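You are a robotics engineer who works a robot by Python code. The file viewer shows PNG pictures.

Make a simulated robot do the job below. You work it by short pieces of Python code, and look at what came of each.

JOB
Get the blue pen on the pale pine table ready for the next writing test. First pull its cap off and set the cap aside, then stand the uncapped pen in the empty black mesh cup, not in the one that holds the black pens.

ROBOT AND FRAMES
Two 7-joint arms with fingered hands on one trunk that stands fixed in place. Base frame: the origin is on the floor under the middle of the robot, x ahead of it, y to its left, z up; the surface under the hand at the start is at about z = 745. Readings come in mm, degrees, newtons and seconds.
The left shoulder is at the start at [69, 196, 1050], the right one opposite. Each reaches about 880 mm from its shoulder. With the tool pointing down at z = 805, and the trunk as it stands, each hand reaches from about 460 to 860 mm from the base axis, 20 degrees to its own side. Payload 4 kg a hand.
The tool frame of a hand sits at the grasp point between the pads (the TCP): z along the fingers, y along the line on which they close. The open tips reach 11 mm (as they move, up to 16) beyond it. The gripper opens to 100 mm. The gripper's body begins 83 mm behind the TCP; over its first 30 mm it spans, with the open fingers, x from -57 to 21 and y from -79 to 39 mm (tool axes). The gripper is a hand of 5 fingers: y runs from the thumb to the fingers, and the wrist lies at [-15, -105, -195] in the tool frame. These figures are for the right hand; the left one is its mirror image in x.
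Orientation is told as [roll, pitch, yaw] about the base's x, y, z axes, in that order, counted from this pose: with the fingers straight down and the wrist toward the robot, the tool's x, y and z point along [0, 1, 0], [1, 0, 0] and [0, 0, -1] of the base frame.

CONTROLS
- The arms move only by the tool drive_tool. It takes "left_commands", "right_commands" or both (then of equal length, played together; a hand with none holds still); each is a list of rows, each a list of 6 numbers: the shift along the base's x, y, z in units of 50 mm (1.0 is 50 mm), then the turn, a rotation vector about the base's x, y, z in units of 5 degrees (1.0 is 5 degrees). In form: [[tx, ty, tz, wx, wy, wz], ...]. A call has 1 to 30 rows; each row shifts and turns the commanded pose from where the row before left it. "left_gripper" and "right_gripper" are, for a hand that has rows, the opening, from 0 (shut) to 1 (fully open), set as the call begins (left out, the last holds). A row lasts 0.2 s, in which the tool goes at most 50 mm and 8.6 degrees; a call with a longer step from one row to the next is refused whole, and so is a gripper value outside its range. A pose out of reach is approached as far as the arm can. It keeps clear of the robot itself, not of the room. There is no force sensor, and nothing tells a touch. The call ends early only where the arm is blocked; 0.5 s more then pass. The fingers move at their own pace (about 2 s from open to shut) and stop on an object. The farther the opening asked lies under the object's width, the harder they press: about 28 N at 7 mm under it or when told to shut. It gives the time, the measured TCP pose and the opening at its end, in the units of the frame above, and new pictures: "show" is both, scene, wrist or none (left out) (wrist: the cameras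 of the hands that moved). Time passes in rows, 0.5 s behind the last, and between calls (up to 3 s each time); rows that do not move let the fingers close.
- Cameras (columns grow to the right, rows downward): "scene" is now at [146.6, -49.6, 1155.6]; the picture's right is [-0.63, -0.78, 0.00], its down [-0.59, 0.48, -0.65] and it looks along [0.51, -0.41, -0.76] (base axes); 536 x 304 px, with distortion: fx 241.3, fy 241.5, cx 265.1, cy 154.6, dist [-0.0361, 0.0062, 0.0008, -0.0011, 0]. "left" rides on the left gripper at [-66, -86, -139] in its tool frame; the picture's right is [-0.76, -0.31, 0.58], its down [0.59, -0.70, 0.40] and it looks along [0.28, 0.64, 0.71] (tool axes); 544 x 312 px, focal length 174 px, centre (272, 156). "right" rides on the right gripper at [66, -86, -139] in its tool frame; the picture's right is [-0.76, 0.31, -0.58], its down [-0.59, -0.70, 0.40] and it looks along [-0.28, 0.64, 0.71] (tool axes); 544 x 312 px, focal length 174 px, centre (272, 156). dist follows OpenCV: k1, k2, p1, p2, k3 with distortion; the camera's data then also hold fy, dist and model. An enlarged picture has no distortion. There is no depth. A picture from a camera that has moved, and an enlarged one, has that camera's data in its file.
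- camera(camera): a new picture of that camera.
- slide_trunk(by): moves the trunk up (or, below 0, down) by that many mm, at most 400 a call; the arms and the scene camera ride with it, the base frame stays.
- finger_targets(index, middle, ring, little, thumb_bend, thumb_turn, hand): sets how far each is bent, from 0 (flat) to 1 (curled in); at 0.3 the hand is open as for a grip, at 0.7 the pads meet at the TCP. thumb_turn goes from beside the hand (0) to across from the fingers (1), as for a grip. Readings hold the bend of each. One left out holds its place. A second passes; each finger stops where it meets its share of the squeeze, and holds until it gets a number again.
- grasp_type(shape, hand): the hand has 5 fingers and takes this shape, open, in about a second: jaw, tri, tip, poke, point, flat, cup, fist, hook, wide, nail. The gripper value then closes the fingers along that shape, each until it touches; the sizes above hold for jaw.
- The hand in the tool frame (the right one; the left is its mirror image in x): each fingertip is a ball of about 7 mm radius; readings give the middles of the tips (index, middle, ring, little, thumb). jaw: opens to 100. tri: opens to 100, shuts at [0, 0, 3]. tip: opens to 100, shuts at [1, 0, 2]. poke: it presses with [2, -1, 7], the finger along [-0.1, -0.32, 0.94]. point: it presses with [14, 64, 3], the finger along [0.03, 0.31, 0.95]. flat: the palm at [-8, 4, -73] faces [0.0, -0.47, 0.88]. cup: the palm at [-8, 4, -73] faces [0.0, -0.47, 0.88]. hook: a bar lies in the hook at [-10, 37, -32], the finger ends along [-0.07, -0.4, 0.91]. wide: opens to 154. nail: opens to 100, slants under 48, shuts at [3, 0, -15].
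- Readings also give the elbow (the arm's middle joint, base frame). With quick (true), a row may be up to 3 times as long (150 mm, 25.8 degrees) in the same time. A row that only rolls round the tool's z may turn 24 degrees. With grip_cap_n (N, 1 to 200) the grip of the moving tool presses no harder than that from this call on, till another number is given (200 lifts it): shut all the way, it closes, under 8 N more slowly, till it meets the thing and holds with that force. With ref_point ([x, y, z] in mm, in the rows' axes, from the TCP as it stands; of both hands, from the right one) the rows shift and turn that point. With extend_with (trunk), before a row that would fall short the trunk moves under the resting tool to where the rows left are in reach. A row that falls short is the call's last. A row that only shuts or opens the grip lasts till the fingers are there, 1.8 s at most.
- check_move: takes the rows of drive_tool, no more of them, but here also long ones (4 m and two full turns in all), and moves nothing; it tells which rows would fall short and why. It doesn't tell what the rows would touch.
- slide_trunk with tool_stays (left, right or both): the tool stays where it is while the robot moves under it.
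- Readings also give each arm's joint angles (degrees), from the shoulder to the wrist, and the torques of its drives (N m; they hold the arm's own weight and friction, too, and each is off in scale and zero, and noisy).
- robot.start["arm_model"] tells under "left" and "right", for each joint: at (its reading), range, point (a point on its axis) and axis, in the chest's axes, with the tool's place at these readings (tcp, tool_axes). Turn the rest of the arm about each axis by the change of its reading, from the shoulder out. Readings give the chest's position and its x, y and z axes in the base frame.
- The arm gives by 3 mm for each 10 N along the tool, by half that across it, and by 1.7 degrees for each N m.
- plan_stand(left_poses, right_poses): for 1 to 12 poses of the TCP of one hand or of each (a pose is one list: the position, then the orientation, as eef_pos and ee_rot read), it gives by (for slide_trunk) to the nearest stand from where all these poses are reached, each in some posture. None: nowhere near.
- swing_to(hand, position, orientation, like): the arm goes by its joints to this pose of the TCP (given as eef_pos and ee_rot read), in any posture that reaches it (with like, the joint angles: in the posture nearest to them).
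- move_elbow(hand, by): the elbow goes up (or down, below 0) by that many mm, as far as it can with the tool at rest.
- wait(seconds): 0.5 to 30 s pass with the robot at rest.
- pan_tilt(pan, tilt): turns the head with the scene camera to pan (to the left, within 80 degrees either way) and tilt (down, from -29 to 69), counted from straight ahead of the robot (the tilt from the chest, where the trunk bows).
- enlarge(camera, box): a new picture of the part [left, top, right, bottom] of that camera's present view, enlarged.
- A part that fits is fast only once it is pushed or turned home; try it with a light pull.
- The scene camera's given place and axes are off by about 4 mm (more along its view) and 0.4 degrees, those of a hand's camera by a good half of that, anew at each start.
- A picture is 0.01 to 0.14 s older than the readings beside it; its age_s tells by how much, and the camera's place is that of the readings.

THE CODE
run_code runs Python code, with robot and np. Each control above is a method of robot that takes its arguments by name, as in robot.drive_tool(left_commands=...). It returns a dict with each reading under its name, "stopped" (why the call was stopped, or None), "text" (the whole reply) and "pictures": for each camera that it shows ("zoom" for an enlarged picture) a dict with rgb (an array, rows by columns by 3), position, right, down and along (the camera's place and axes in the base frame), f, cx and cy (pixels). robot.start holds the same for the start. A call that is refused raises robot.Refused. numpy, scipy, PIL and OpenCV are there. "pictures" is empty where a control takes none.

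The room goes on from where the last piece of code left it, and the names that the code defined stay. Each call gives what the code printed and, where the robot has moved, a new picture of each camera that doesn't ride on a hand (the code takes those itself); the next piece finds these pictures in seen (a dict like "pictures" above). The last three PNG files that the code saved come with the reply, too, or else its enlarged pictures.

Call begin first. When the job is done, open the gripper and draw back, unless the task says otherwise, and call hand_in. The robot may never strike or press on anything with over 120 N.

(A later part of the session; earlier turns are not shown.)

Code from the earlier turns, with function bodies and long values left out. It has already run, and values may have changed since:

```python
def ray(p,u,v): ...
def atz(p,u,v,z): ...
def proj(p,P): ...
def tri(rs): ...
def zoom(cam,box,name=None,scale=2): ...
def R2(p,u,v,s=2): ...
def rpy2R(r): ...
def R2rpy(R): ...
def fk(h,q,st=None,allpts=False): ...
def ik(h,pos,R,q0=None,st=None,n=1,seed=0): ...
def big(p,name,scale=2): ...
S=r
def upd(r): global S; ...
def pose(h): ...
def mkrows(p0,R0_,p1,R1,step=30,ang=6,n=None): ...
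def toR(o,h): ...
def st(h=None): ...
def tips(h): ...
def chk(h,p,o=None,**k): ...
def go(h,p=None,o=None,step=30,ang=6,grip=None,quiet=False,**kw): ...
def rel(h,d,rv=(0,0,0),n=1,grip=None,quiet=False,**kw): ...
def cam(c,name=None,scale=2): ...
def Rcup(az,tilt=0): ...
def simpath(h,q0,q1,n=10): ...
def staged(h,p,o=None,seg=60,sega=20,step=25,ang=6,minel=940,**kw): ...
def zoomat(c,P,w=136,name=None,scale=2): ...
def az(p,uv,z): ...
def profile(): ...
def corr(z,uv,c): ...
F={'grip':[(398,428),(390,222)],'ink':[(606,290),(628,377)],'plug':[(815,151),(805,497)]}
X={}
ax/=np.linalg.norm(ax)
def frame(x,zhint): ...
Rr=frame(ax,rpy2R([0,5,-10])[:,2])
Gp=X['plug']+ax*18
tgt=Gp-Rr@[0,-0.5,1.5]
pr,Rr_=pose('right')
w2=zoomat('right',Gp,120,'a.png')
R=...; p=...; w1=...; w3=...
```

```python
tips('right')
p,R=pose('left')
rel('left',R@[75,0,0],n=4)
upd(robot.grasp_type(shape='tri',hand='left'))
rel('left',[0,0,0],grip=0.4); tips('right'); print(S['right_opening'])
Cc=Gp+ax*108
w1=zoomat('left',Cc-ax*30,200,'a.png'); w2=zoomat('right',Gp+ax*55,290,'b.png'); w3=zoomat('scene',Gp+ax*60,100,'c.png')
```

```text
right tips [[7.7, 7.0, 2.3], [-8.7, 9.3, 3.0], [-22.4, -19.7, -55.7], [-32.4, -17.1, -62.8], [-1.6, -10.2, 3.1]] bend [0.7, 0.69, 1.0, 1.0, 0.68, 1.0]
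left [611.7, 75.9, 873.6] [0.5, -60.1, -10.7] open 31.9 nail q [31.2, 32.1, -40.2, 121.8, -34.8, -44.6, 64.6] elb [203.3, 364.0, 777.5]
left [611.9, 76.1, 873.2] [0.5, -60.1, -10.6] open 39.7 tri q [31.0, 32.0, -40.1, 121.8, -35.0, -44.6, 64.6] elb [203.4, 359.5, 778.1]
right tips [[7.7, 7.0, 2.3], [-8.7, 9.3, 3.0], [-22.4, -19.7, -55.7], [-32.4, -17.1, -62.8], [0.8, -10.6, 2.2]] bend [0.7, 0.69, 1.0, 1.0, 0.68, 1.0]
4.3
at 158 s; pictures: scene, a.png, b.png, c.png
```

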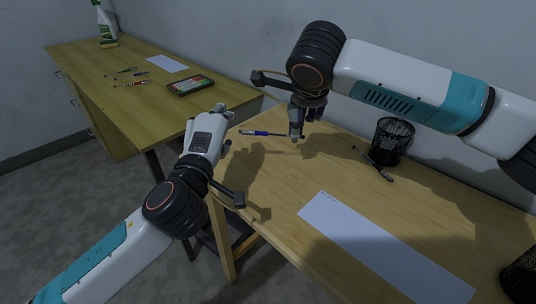

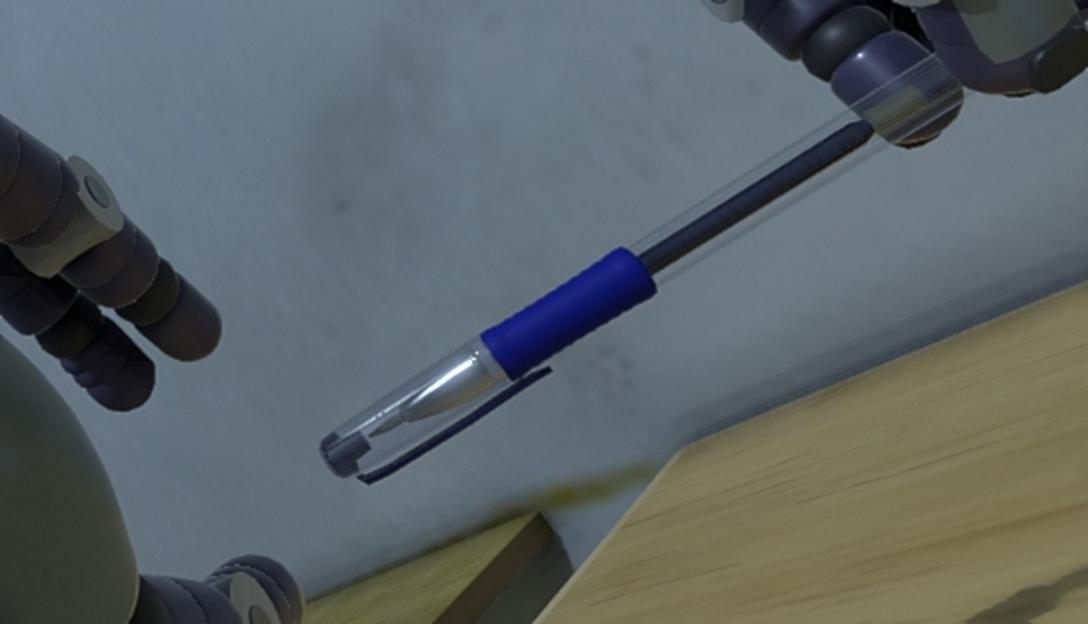

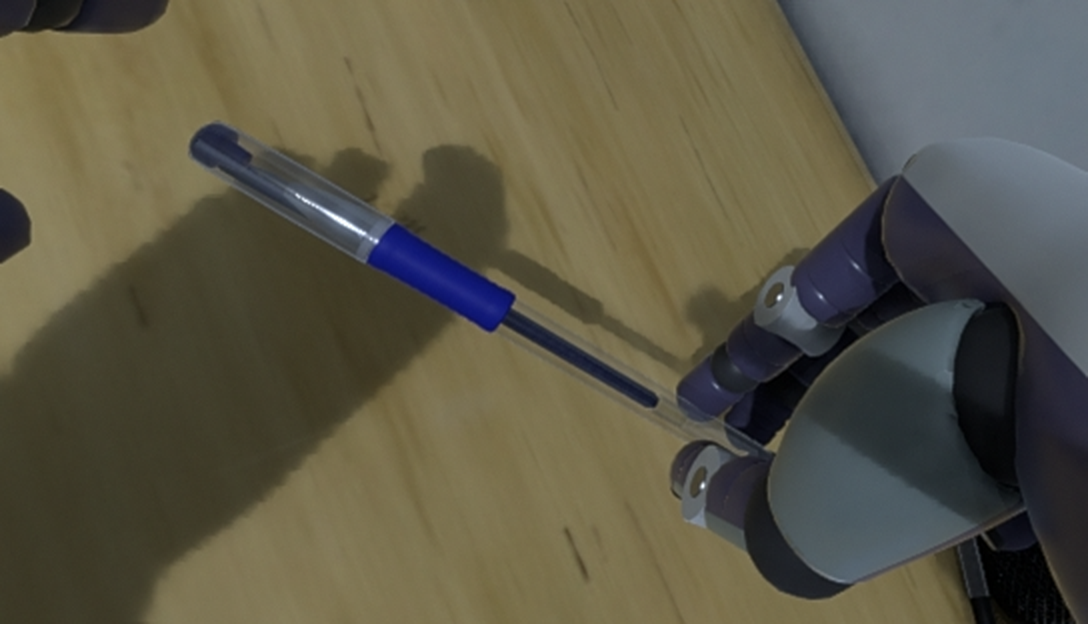

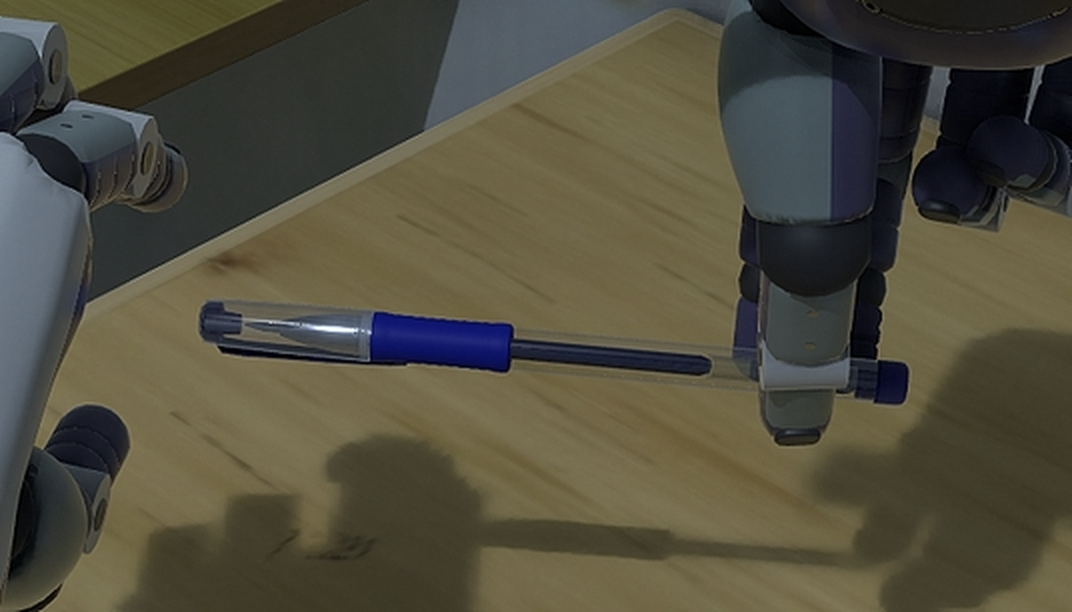

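```python
F={'end':[(324,461),(195,137)],'mouth':[(497,357),(381,243)],'grip':[(640,270),(505,312)],'ink':[(872,130),(657,403)]}
pr,Rr_=pose('right')
for n,(a,b) in F.items():
    X[n],e=tri([corr(w1,a,'left'),corr(w2,b,'right')]); print(n,X[n],e,'right tool',Rr_.T@(X[n]-pr))
ax=X['end']-X['ink']; ax/=np.linalg.norm(ax); print(ax*100, np.linalg.norm(X['end']-X['mouth']))
Rl=frame(ax,rpy2R([0,-42,-10])[:,2]); print(R2rpy(Rl))
Cc=X['mouth']+ax*19.5
tgt=Cc-Rl@[0,-0.5,1.0]; print(tgt)
go('left',tgt+Rl@[0,0,-38],Rl,step=15,ang=4)
go('left',tgt,Rl,step=8); tips('left')
w1=zoomat('left',Cc,130,'a.png'); w2=zoomat('right',Cc-ax*10,170,'b.png'); w3=zoomat('scene',Cc-ax*30,90,'c.png')
p,R=pose('left')
for i in (0,1,4):
    P=p+R@np.array(S['left_fingertips'][i]); print(i,proj(w1,P)*2,proj(w2,P)*2,proj(w3,P)*2)
```

```text
end [630.1  60.4 857.9] [0.5221423652884964, 0.5221423652885179] right tool [130.2 -10.4   3.8]
mouth [626.5  22.  855.9] [0.5390200804003636, 0.5390200804004245] right tool [91.8 -6.8  3.8]
grip [624.2  -7.8 854.4] [0.23122376909076747, 0.23122376909072456] right tool [62.  -3.5  3.7]
ink [619.2 -51.3 852.4] [0.24721096112989283, 0.24721096112988553] right tool [18.3 -0.3  3.5]
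[ 9.6 99.4  4.8] 38.605032068746766
[  3.7 -42.   -8. ]
[628.1  41.4 857.9]
left [602.9, 43.0, 885.8] [3.8, -41.8, -8.2] open 39.7 tri q [44.8, 24.6, -45.6, 124.9, -13.6, -74.8, 47.2] elb [273.6, 319.8, 802.2]
left [628.6, 41.3, 857.8] [3.8, -41.8, -8.2] open 39.7 tri q [44.2, 24.4, -46.6, 118.4, -15.4, -68.4, 49.7] elb [271.0, 319.0, 798.3]
left tips [[-9.0, 27.0, 3.6], [9.2, 27.0, 3.8], [23.5, -16.6, -40.7], [33.0, -16.0, -49.6], [0.5, -27.1, 3.8]] bend [0.54, 0.54, 0.93, 0.96, 0.54, 1.0]
0 [547.7 110.3] [660.1 130.9] [449.3 171.8]
1 [446.  187.9] [518.6  37.4] [356.6 163.2]
4 [640.  524.7] [366.5 434.8] [368.1 439.5]
at 161 s; pictures: scene, a.png, b.png, c.png
```

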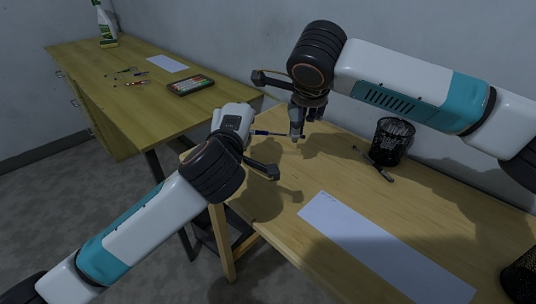

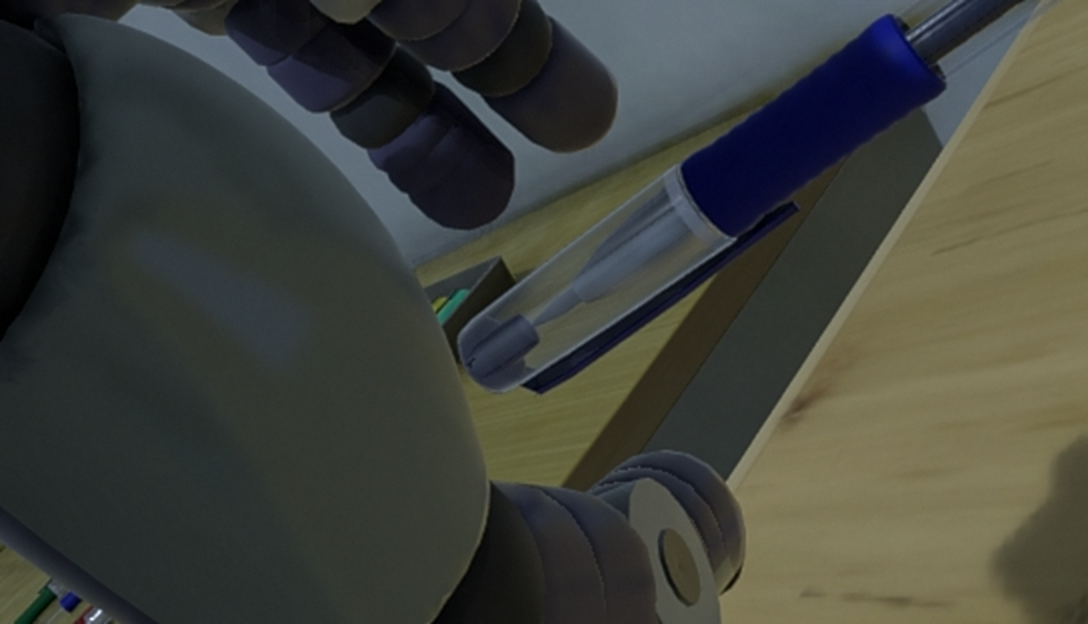

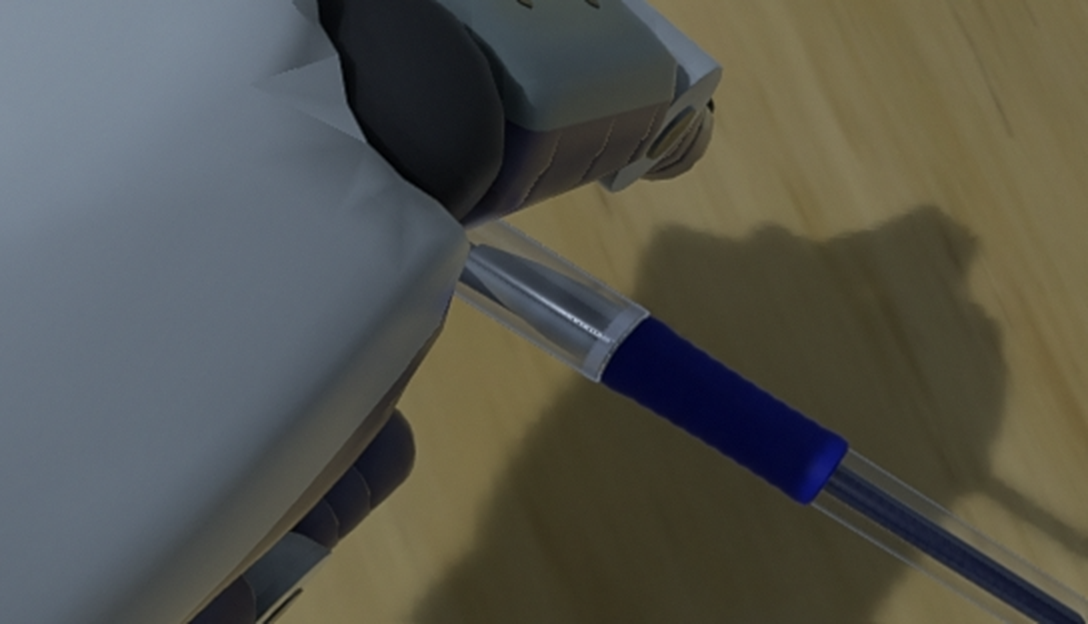

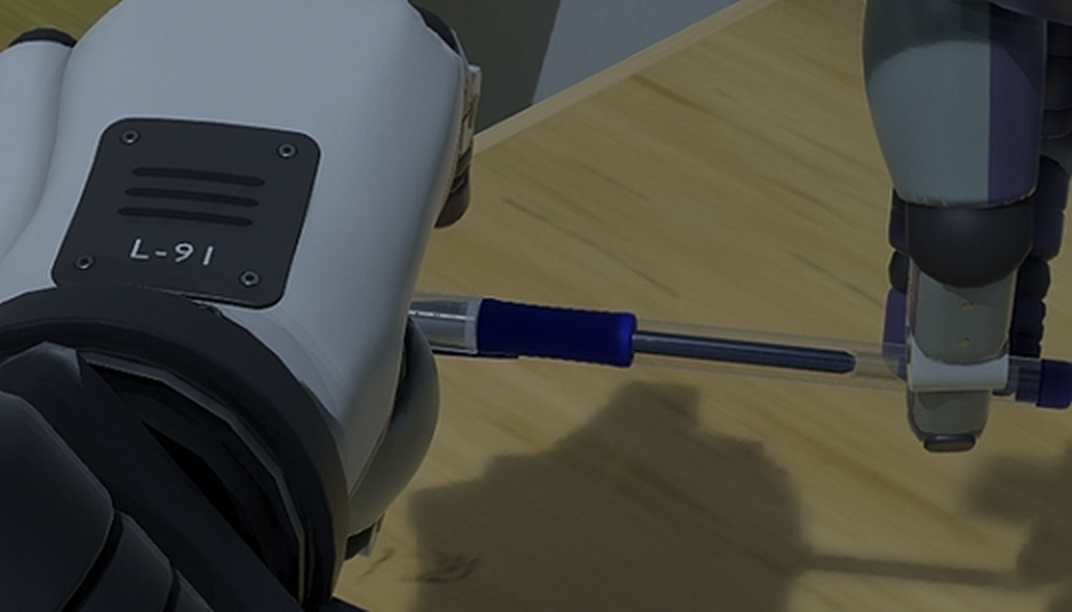

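```python
F={'mouth':[(708,200),(624,346)],'grip':[(920,50),(828,468)],'cone':[(580,288),(476,255)]}
pr,Rr_=pose('right')
for n,(a,b) in F.items():
    X[n],e=tri([corr(w1,a,'left'),corr(w2,b,'right')]); print(n,X[n],e,'left tool',R.T@(X[n]-p),'right tool',Rr_.T@(X[n]-pr))
```

```text
mouth [630.2  21.3 855.3] [0.8311832112413968, 0.8311832112414047] left tool [-19.8   1.6   3.5] right tool [92.2 -2.8  4.3]
grip [626.7  -8.7 854. ] [0.8614154900008211, 0.8614154900008322] left tool [-50.1   1.4   3. ] right tool [62.  -0.6  4.1]
cone [632.6  41.  856.3] [0.8021605094085273, 0.8021605094084787] left tool [0.  2.  3.8] right tool [112.   -4.    4.2]
at 161 s; pictures: none, as the robot has not moved
```

```python
def tooldir(z,uv,h):
    o,d=R2(z,*uv); return pose(h)[1].T@d
print(tooldir(w2,(624,346),'right')*100,tooldir(w2,(828,468),'right')*100)
rel('left',R@[0,2.0,2.5],quiet=True)
rel('left',[0,0,0],grip=0.21,grip_cap_n=7); tips('left')
w1=zoomat('left',Cc,130,'a.png'); w2=zoomat('right',Gp+ax*55,290,'b.png'); w3=zoomat('right',Cc-ax*10,170,'c.png')
```

```text
[16.2 48.9 85.7] [-1.8 50.5 86.3]
left [631.1, 41.5, 857.2] [3.8, -41.8, -8.2] open 19.2 tri q [44.4, 24.3, -46.5, 117.8, -15.3, -68.0, 49.7] elb [268.8, 317.0, 797.7]
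left tips [[-8.9, 17.3, 4.4], [9.1, 17.4, 3.8], [23.5, -16.6, -40.7], [33.8, -15.0, -48.8], [-0.2, -16.7, 3.8]] bend [0.61, 0.62, 0.94, 0.96, 0.62, 1.0]
at 163 s; pictures: scene, a.png, b.png, c.png
```

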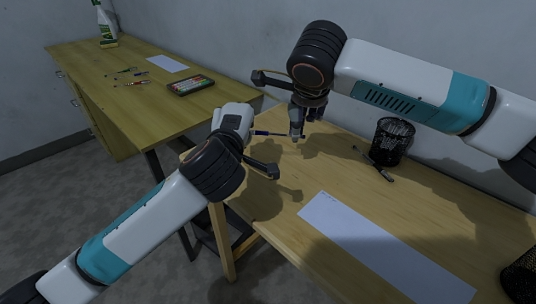

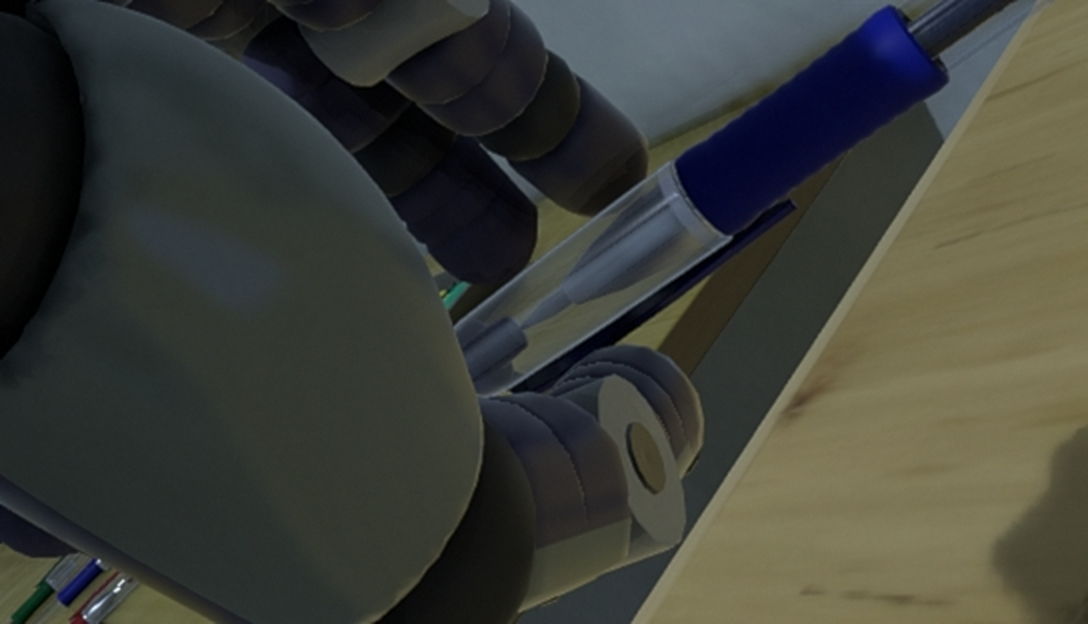

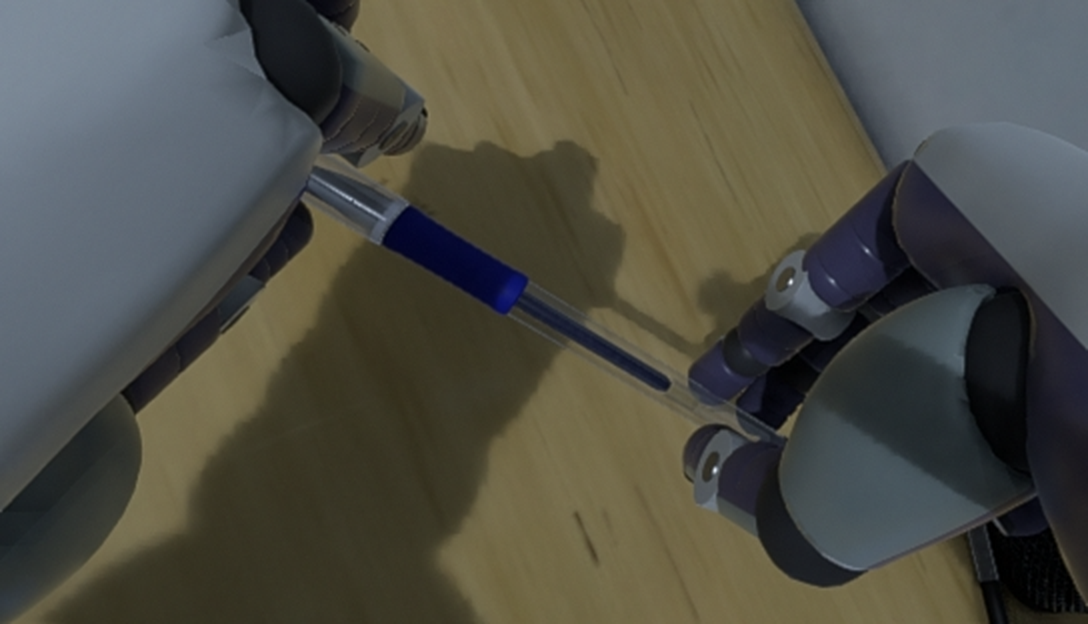

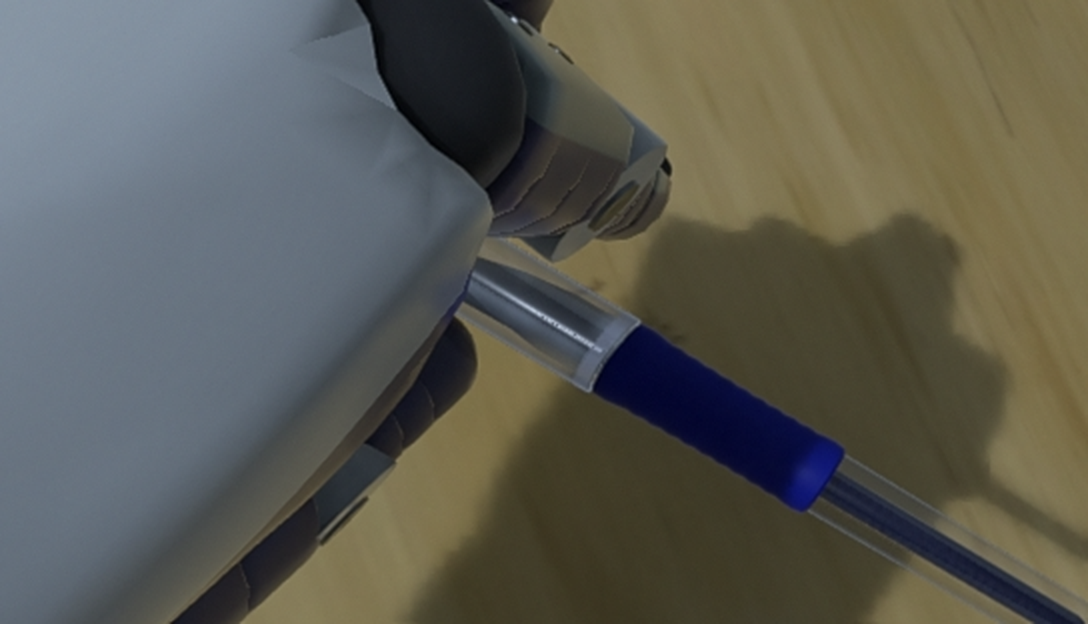

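```python
rel('left',[0,0,0],grip=0.0,grip_cap_n=7); rel('left',[0,0,0],n=3); tips('left')
rel('left',[0,0,0],n=3,grip=0.0,grip_cap_n=15); tips('left'); tips('right'); print(S['right_opening'])
print(S['left_joint torques'],S['right_joint torques'])
w1=zoomat('left',Cc-ax*45,240,'a.png'); w2=zoomat('right',Gp+ax*55,290,'b.png'); w3=zoomat('scene',Cc-ax*50,90,'c.png')
```

```text
left [631.8, 41.3, 857.0] [3.8, -41.8, -8.2] open 6.2 tri q [44.4, 24.3, -46.3, 117.7, -15.2, -67.9, 49.7] elb [270.2, 317.5, 798.0]
left [631.7, 41.1, 857.0] [3.8, -41.8, -8.2] open 5.8 tri q [44.4, 24.3, -46.4, 117.7, -15.2, -67.9, 49.7] elb [271.5, 318.5, 795.9]
left tips [[-9.0, 8.8, 3.0], [9.0, 8.6, 2.8], [23.7, -19.9, -53.5], [30.8, -16.3, -63.6], [0.8, -10.8, 2.2]] bend [0.68, 0.69, 1.0, 1.0, 0.67, 1.0]
left [632.3, 41.3, 856.6] [3.8, -41.8, -8.2] open 7.8 tri q [44.4, 24.1, -46.4, 117.6, -15.2, -67.9, 49.6] elb [271.5, 318.5, 795.9]
left tips [[-9.9, 8.1, 1.5], [8.6, 8.0, 2.9], [22.6, -19.8, -54.3], [31.5, -16.2, -62.6], [0.2, -10.5, 2.2]] bend [0.7, 0.7, 1.0, 1.0, 0.68, 1.0]
right tips [[9.3, 6.4, 2.4], [-8.6, 8.0, 3.4], [-22.4, -19.7, -55.7], [-32.4, -17.1, -62.8], [0.0, -10.9, 2.7]] bend [0.7, 0.7, 1.0, 1.0, 0.68, 1.0]
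3.9
[12.81, 0.8, 6.22, 5.62, -0.65, 0.59, 0.14] [15.06, 1.97, 6.78, -0.64, -0.62, 0.13, 0.12]
at 167 s; pictures: scene, a.png, b.png, c.png
```

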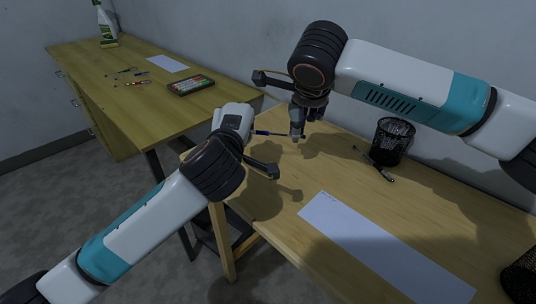

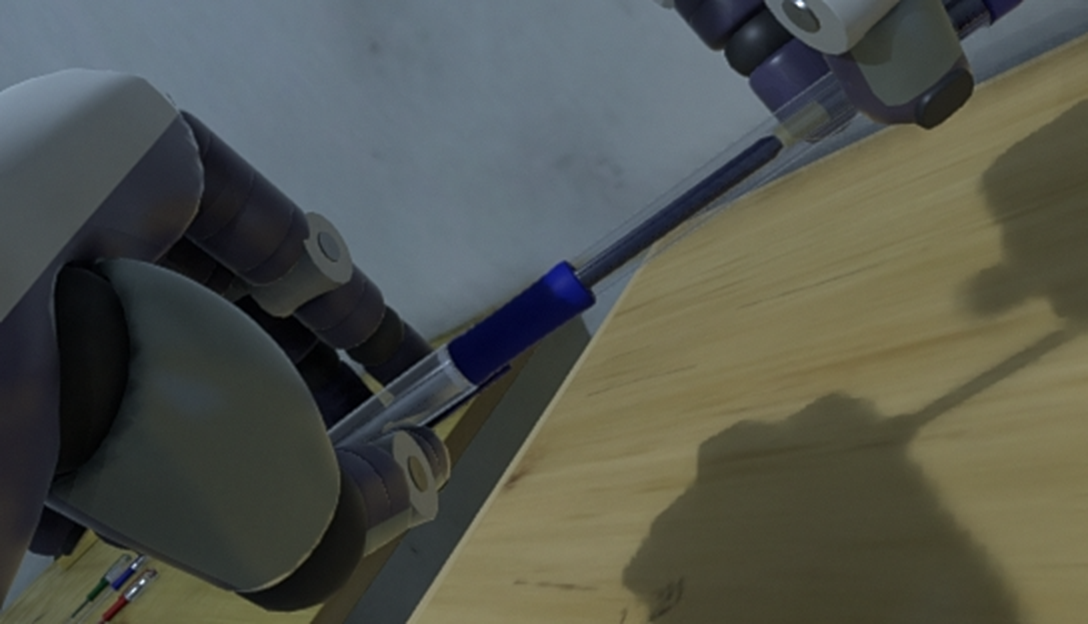

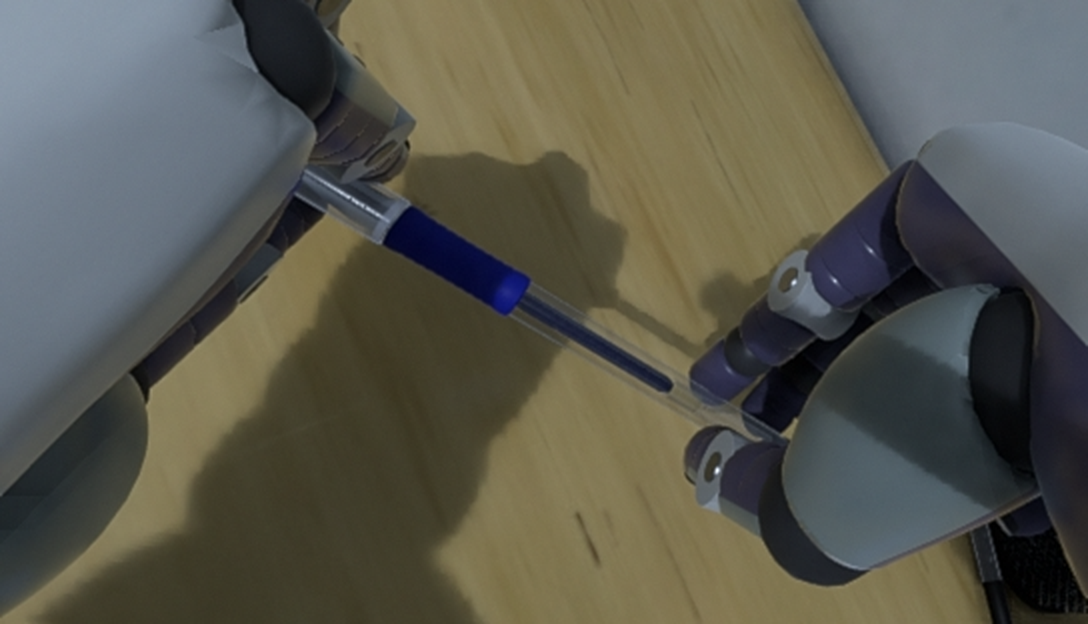

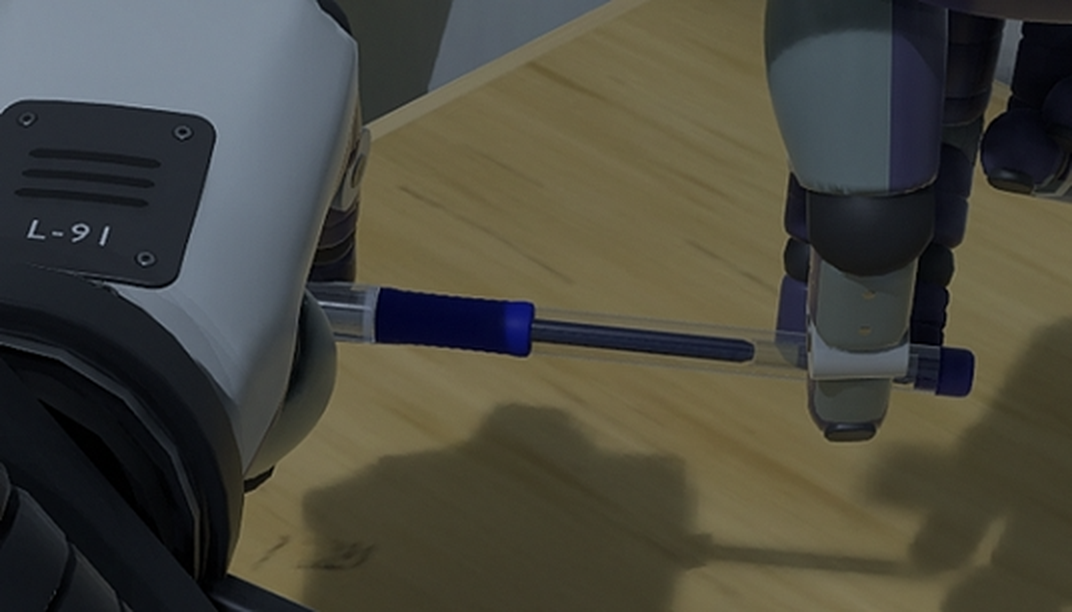

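```python
p,R=pose('left'); pr,Rr_=pose('right')
ax=(p+R@[0,-1,1.5])-(pr+Rr_@[0,-1,3]); print(np.linalg.norm(ax)); ax/=np.linalg.norm(ax); print(ax*100)
def both():
    print(S['left_eef_pos'],S['left_opening'],S['left_joint torques'],'|',S['right_eef_pos'],S['right_opening'],S['right_joint torques'])
for i,n in enumerate(('a.png','b.png')):
    rel('left',ax*5,n=3,quiet=True); both()
    w2=zoomat('right',Gp+ax*60,290,n)
w3=zoomat('scene',Cc-ax*50,90,'c.png')
```

```text
113.08867622618385
[14.6 98.9  3.2]
[631.2, 45.2, 856.4] 7.6 [13.1, 3.18, 6.84, 5.58, -1.08, 0.11, 0.0] | [618.3, -68.2, 855.0] 3.3 [15.57, 2.97, 6.57, -1.76, -0.71, -0.45, 0.0]
[633.1, 52.8, 857.5] 7.0 [12.24, 1.93, 5.82, 5.7, -0.77, 0.58, 0.22] | [617.1, -69.8, 854.8] 2.9 [15.72, 2.28, 6.74, -1.09, -0.58, 0.16, 0.03]
at 169 s; pictures: scene, a.png, b.png, c.png
```

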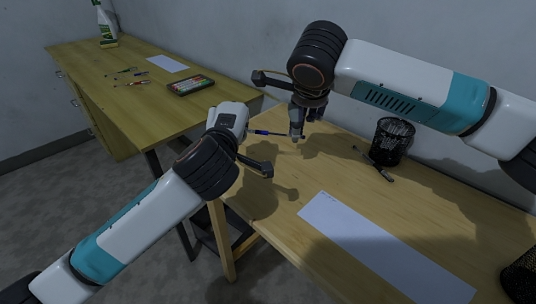

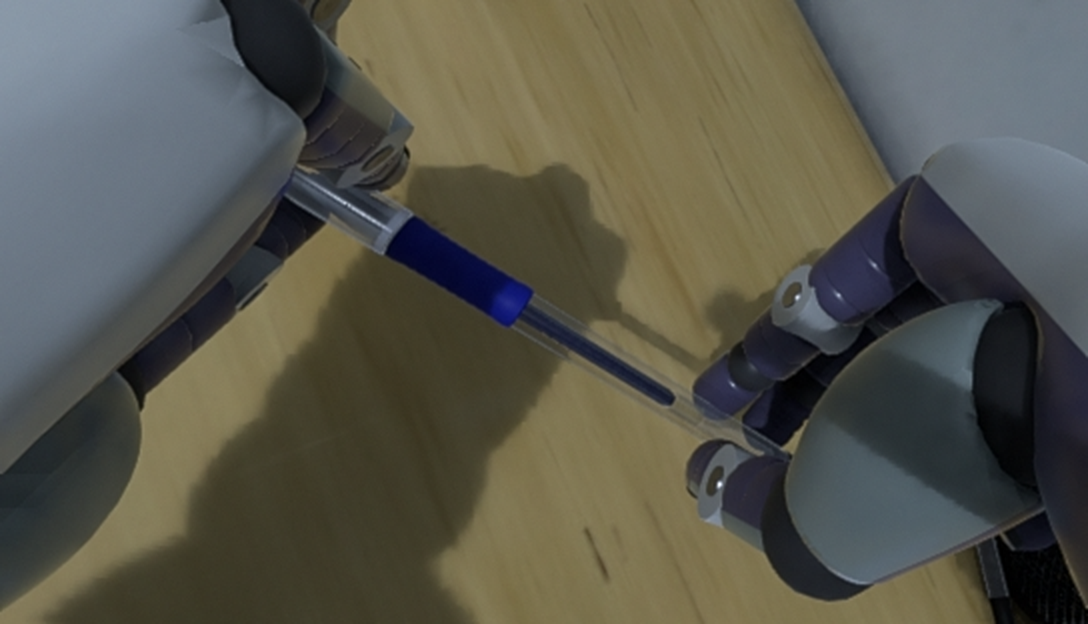

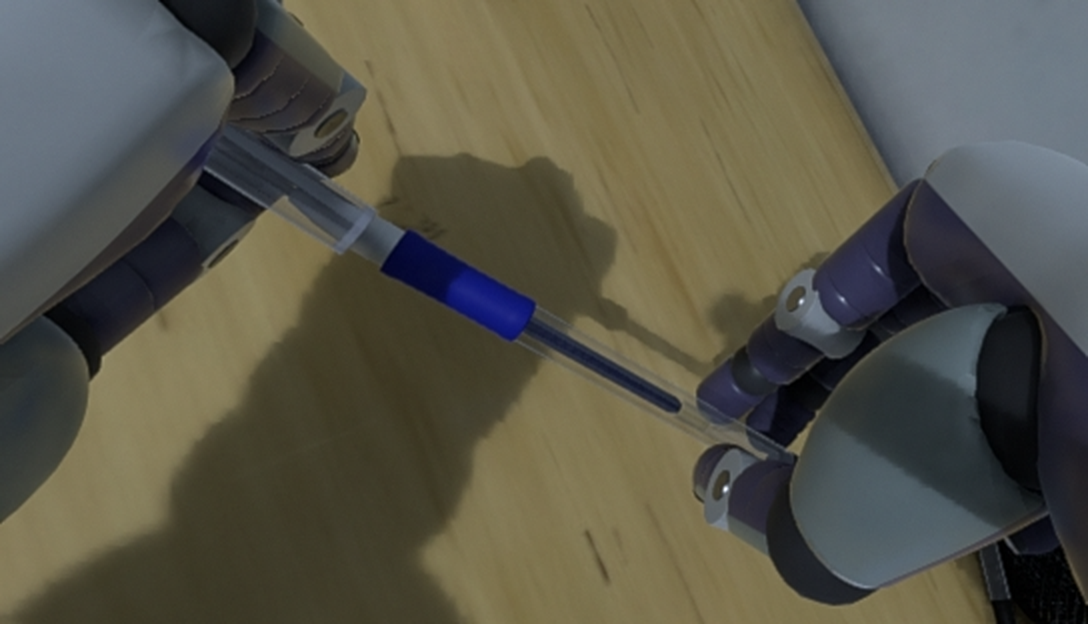

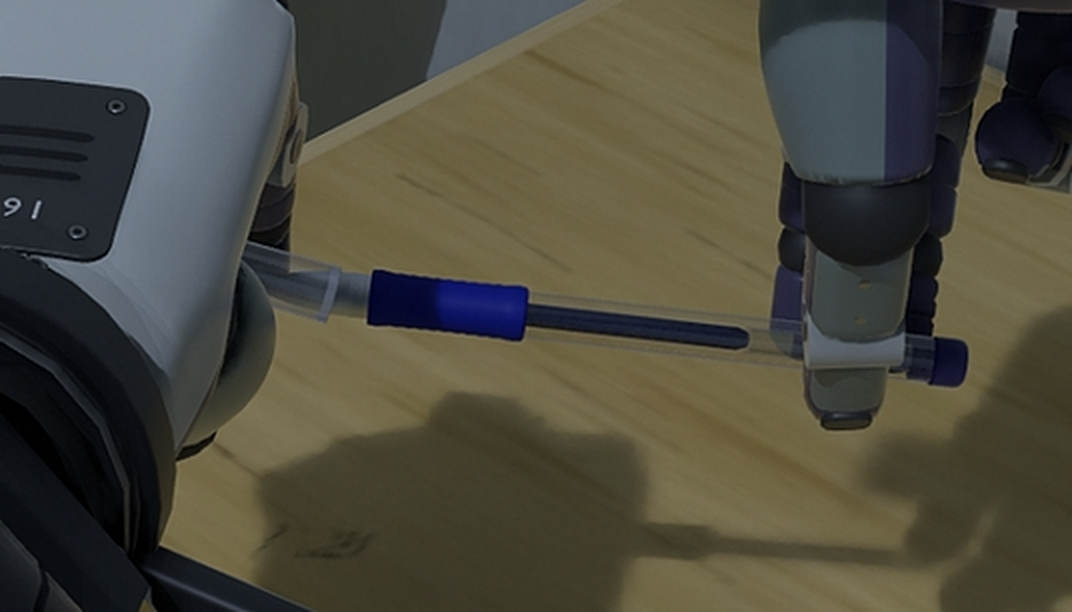

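```python
zero=[0]*6
r=upd(robot.drive_tool(left_commands=[list(np.r_[ax*4/50,0,0,0])]*10,right_commands=[zero]*10,grip_cap_n=7)); both(); tips('left'); tips('right')
p,R=pose('left'); pr,Rr_=pose('right')
w1=zoomat('left',p+R@[-40,0,0],240,'a.png'); w2=zoomat('right',Gp+ax*75,320,'b.png'); w3=zoomat('scene',Cc-ax*30,100,'c.png')
```

```text
[638.7, 90.6, 859.5] 0.1 [13.2, 3.34, 5.79, 5.9, -0.48, 0.48, 0.11] | [617.5, -70.2, 854.7] 4.4 [15.42, 1.24, 7.07, -0.57, -0.52, 0.27, 0.11]
left tips [[-8.3, 7.1, 2.2], [9.4, 3.7, 3.6], [23.7, -16.9, -41.6], [32.7, -16.3, -49.1], [-0.8, -4.1, 2.8]] bend [0.7, 0.71, 0.93, 0.96, 0.7, 1.0]
right tips [[9.1, 8.6, 2.9], [-8.5, 8.7, 3.3], [-22.4, -19.7, -55.7], [-32.4, -17.1, -62.8], [0.8, -11.1, 3.9]] bend [0.69, 0.68, 1.0, 1.0, 0.68, 1.0]
at 172 s; pictures: scene, a.png, b.png, c.png
```

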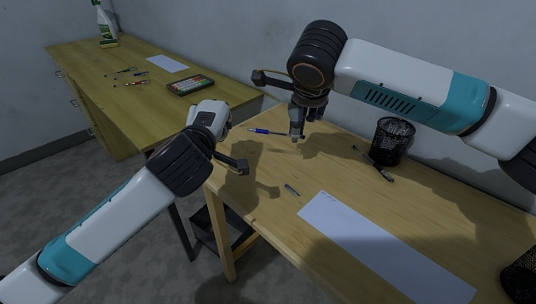

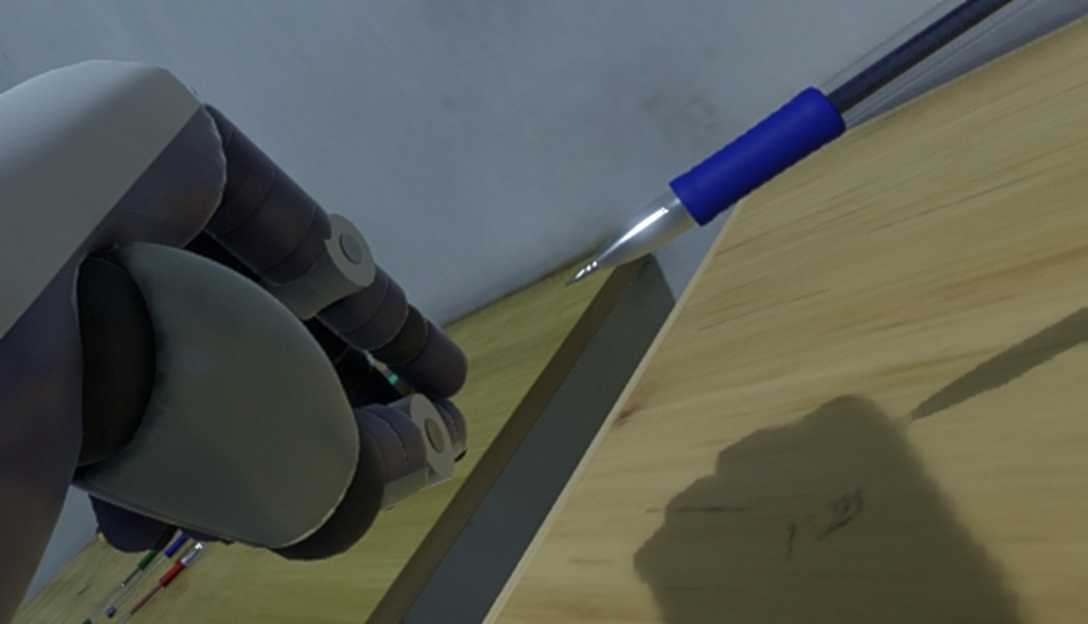

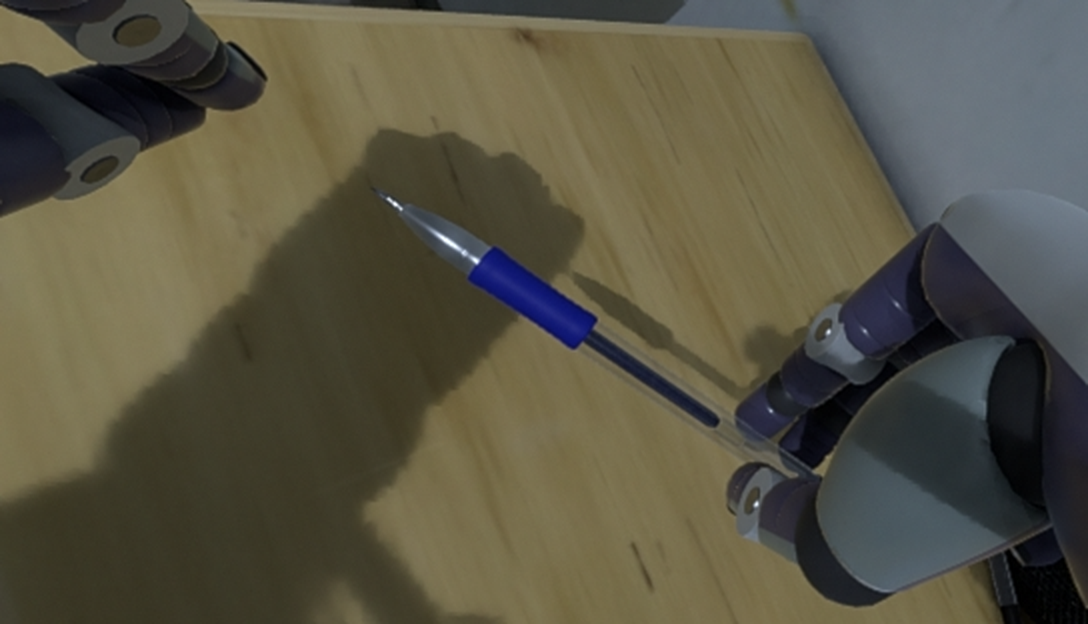

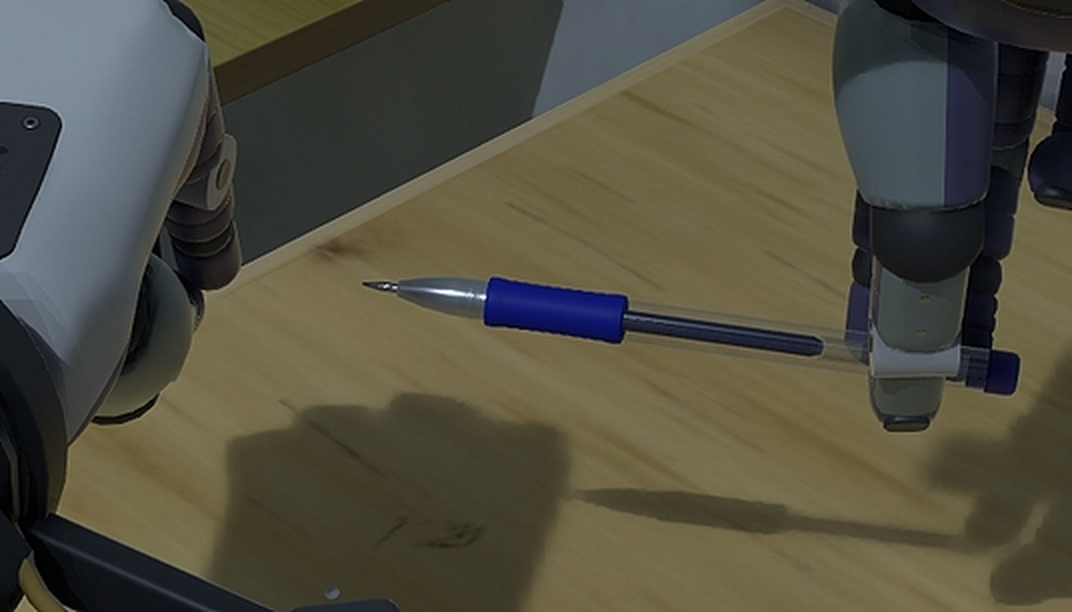

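```python
F={'tip':[(568,284),(371,186),(363,284)],'mouth':[(686,203),(484,265),(487,301)],'grip':[(828,110),(587,332),(625,319)]}
for n,(a,b,c) in F.items():
    X[n],e=tri([corr(w1,a,'left'),corr(w2,b,'right')]); print(n,X[n],e,'right tool',Rr_.T@(X[n]-pr))
ps=cam('scene'); capP=atz(ps,292,190,750); print(capP)
c1=zoomat('scene',capP,70,'a.png')
pr_=cam('right','b.png'); print(proj(pr_,capP)*2)
pl_=cam('left','c.png'); print(proj(pl_,capP)*2)
```

```text
tip [637.2  48.  860.1] [1.8133354663988526, 1.8133354663989174] right tool [119.9  -2.8  -0.4]
mouth [631.7  20.1 858.9] [1.285679606789776, 1.285679606789817] right tool [91.5 -3.  -0.3]
grip [627.8  -8.5 856.6] [1.2675342651612198, 1.2675342651612738] right tool [62.6 -1.4  0.8]
[542.3 -61.2 750. ]
[412.7 524.6]
[1623.2  522.3]
at 172 s; pictures: a.png, b.png, c.png
```

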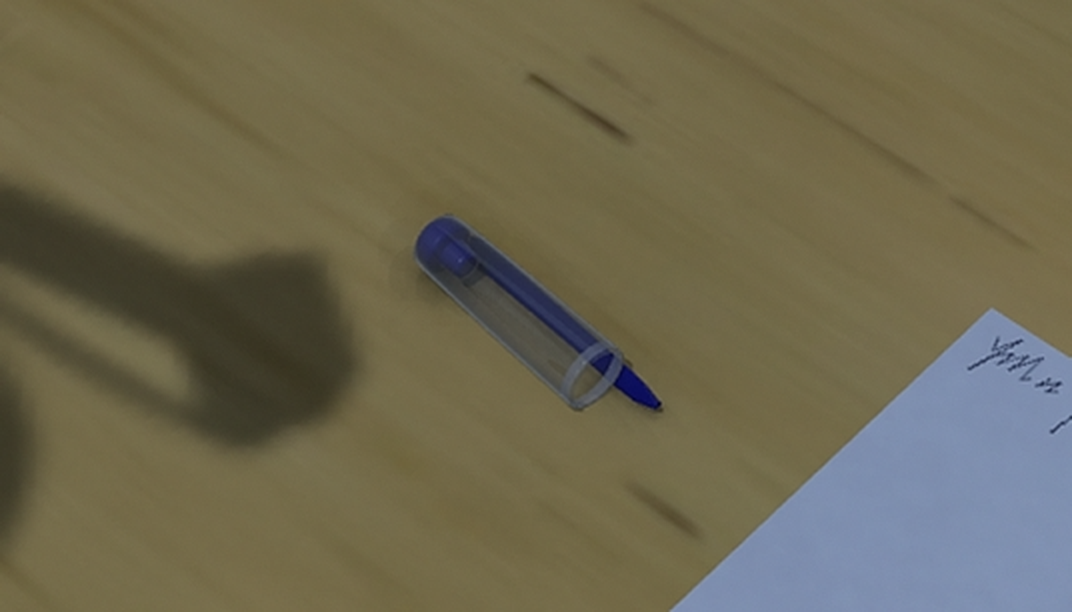

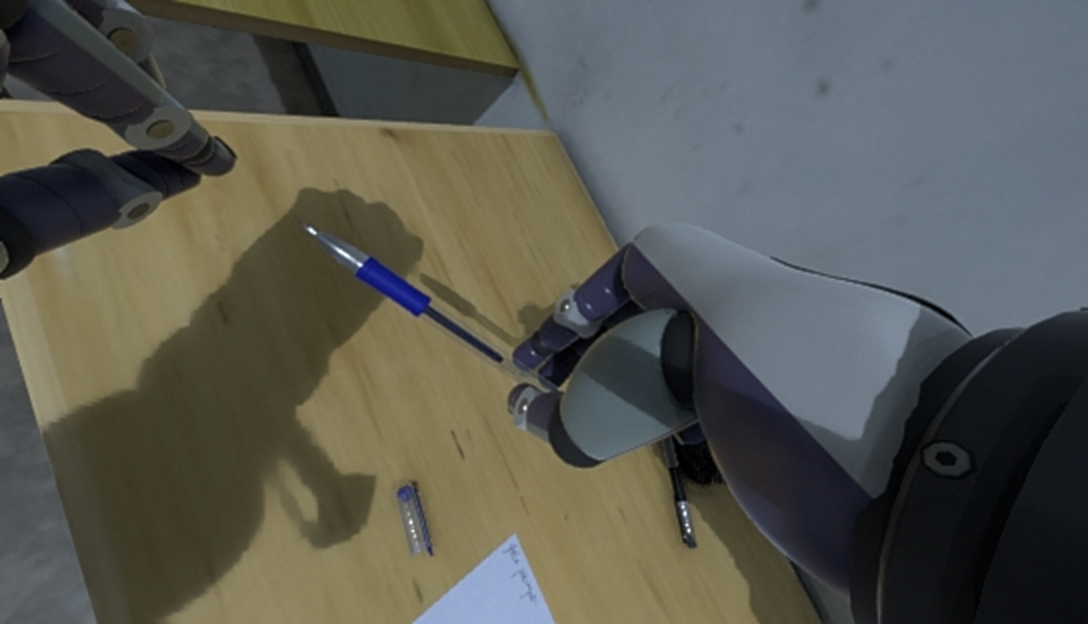

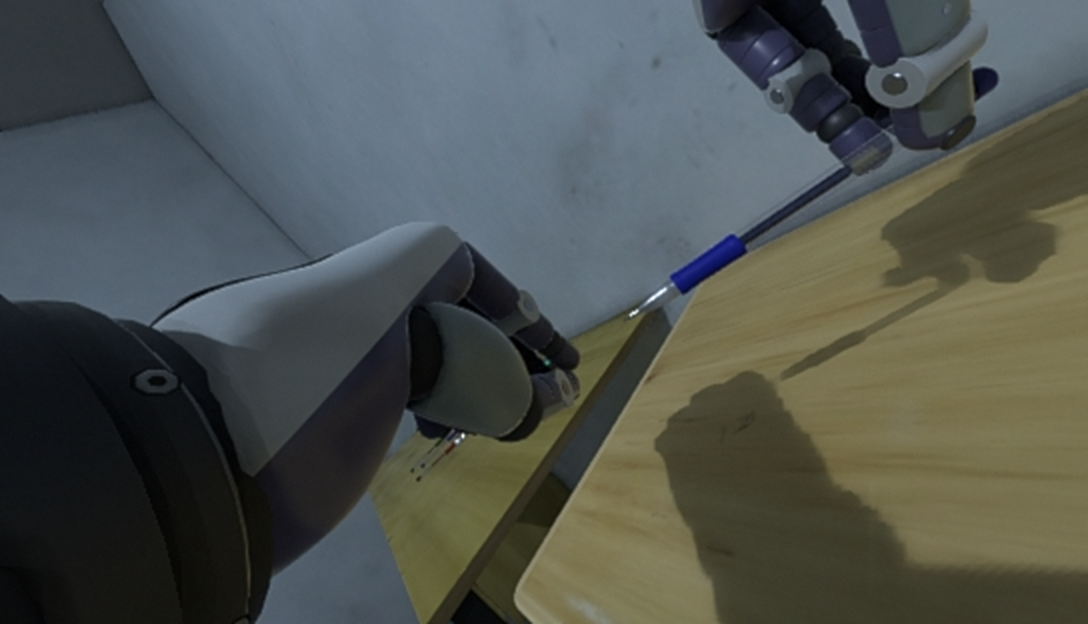

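```python
def stH(h):
    d=dict(S); c=np.array(S['chest position'],float); c[2]+=h; d['chest position']=c; return d
cupP=np.array([320,-438,875.])
for h in (150,250,350):
    for azm in (-130,-110,-90,-70,-50,-30):
        for tilt in (20,):
            R=Rcup(azm,-tilt)
            o=ik('right',cupP,R,[40,30,-30,110,-30,-90,30],st=stH(h),n=3)
            print(h,azm,tilt,'z',R[:,2],'wr',cupP+R@[-15,-105,-195],'err',o[0][0],o[0][1],o[0][2])
```

```text
150 -130 20 z [-0.6 -0.7  0.3] wr [ 360.6 -226.2  822.4] err 0.0 [   0.3    2.3    2.9   98.5 -103.2  -88.9  -11.4] [  44.3 -210.6  856.1]
150 -110 20 z [-0.3 -0.9  0.3] wr [ 285.8 -225.1  822.4] err 0.0 [-11.8  13.5  -5.9 108.5 -96.3 -82.6  -5.5] [ -24.4 -272.8  877. ]
150 -90 20 z [ 0.  -0.9  0.3] wr [ 215.  -249.6  822.4] err 0.0 [-16.9  42.4 -25.8 114.7 -83.7 -93.9   6.3] [ -22.8 -417.1  952.2]
150 -70 20 z [ 0.3 -0.9  0.3] wr [ 156.9 -296.9  822.4] err 0.0 [-20.   60.3 -37.  116.4 -84.6 -94.   22.5] [  -1.3 -484.4 1025.5]
150 -50 20 z [ 0.6 -0.7  0.3] wr [ 118.5 -361.2  822.4] err 0.0 [-36.3   7.2  24.1 113.2   8.2  34.2 -87.7] [-154.5 -250.6  943.3]
150 -30 20 z [ 0.8 -0.5  0.3] wr [ 104.4 -434.7  822.4] err 0.0 [-33.2   8.9  35.  105.6 -23.1  51.1 -49.2] [-140.6 -266.1  935.5]
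250 -130 20 z [-0.6 -0.7  0.3] wr [ 360.6 -226.2  822.4] err 0.0 [   4.9    1.9    2.7   75.4 -103.4  -93.3    6.6] [  71.7 -208.2  955.1]
250 -110 20 z [-0.3 -0.9  0.3] wr [ 285.8 -225.1  822.4] err 0.0 [ -5.1  18.1 -16.6  86.  -92.2 -93.5  10.7] [  14.2 -294.   973.9]
250 -90 20 z [ 0.  -0.9  0.3] wr [ 215.  -249.6  822.4] err 0.0 [ -8.7  36.1 -34.3  92.2 -85.6 -95.3  20.4] [   3.1 -383.8 1018.6]
250 -70 20 z [ 0.3 -0.9  0.3] wr [ 156.9 -296.9  822.4] err 0.0 [ -24.9    5.2   11.6   93.9   36.5   48.1 -124.3] [ -98.8 -232.6 1001. ]
250 -50 20 z [ 0.6 -0.7  0.3] wr [ 118.5 -361.2  822.4] err 0.0 [-29.   12.   15.1  90.7  14.5  49.5 -95.4] [-115.8 -274.8 1019.9]
250 -30 20 z [ 0.8 -0.5  0.3] wr [ 104.4 -434.7  822.4] err 0.0 [-27.8  16.7  21.7  83.   -8.9  61.3 -68.2] [-105.5 -305.  1023.5]
350 -130 20 z [-0.6 -0.7  0.3] wr [ 360.6 -226.2  822.4] err 0.0 [  19.2    3.1   -0.8   35.6  -98.  -100.    31.4] [ 156.7 -213.5 1066.6]
350 -110 20 z [-0.3 -0.9  0.3] wr [ 285.8 -225.1  822.4] err 0.0 [   7.9   16.3  -29.5   53.5  -83.5 -100.1   31.3] [  86.4 -277.2 1065.1]
350 -90 20 z [ 0.  -0.9  0.3] wr [ 215.  -249.6  822.4] err 0.0 [  2.2  26.7 -42.6  61.9 -84.7 -96.7  37.9] [  51.5 -331.1 1083.2]
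350 -70 20 z [ 0.3 -0.9  0.3] wr [ 156.9 -296.9  822.4] err 0.0 [ -12.9    8.4    5.2   63.9   34.6   65.2 -116.5] [ -31.8 -248.4 1074.3]
350 -50 20 z [ 0.6 -0.7  0.3] wr [ 118.5 -361.2  822.4] err 0.0 [-15.4  15.    6.   59.9  17.   67.6 -96.3] [ -42.7 -287.4 1086.8]
350 -30 20 z [ 0.8 -0.5  0.3] wr [ 104.4 -434.7  822.4] err 0.0 [-12.6  22.9   4.   49.1   2.8  79.2 -80. ] [ -21.2 -331.  1095.9]
at 172 s; pictures: none, as the robot has not moved
```

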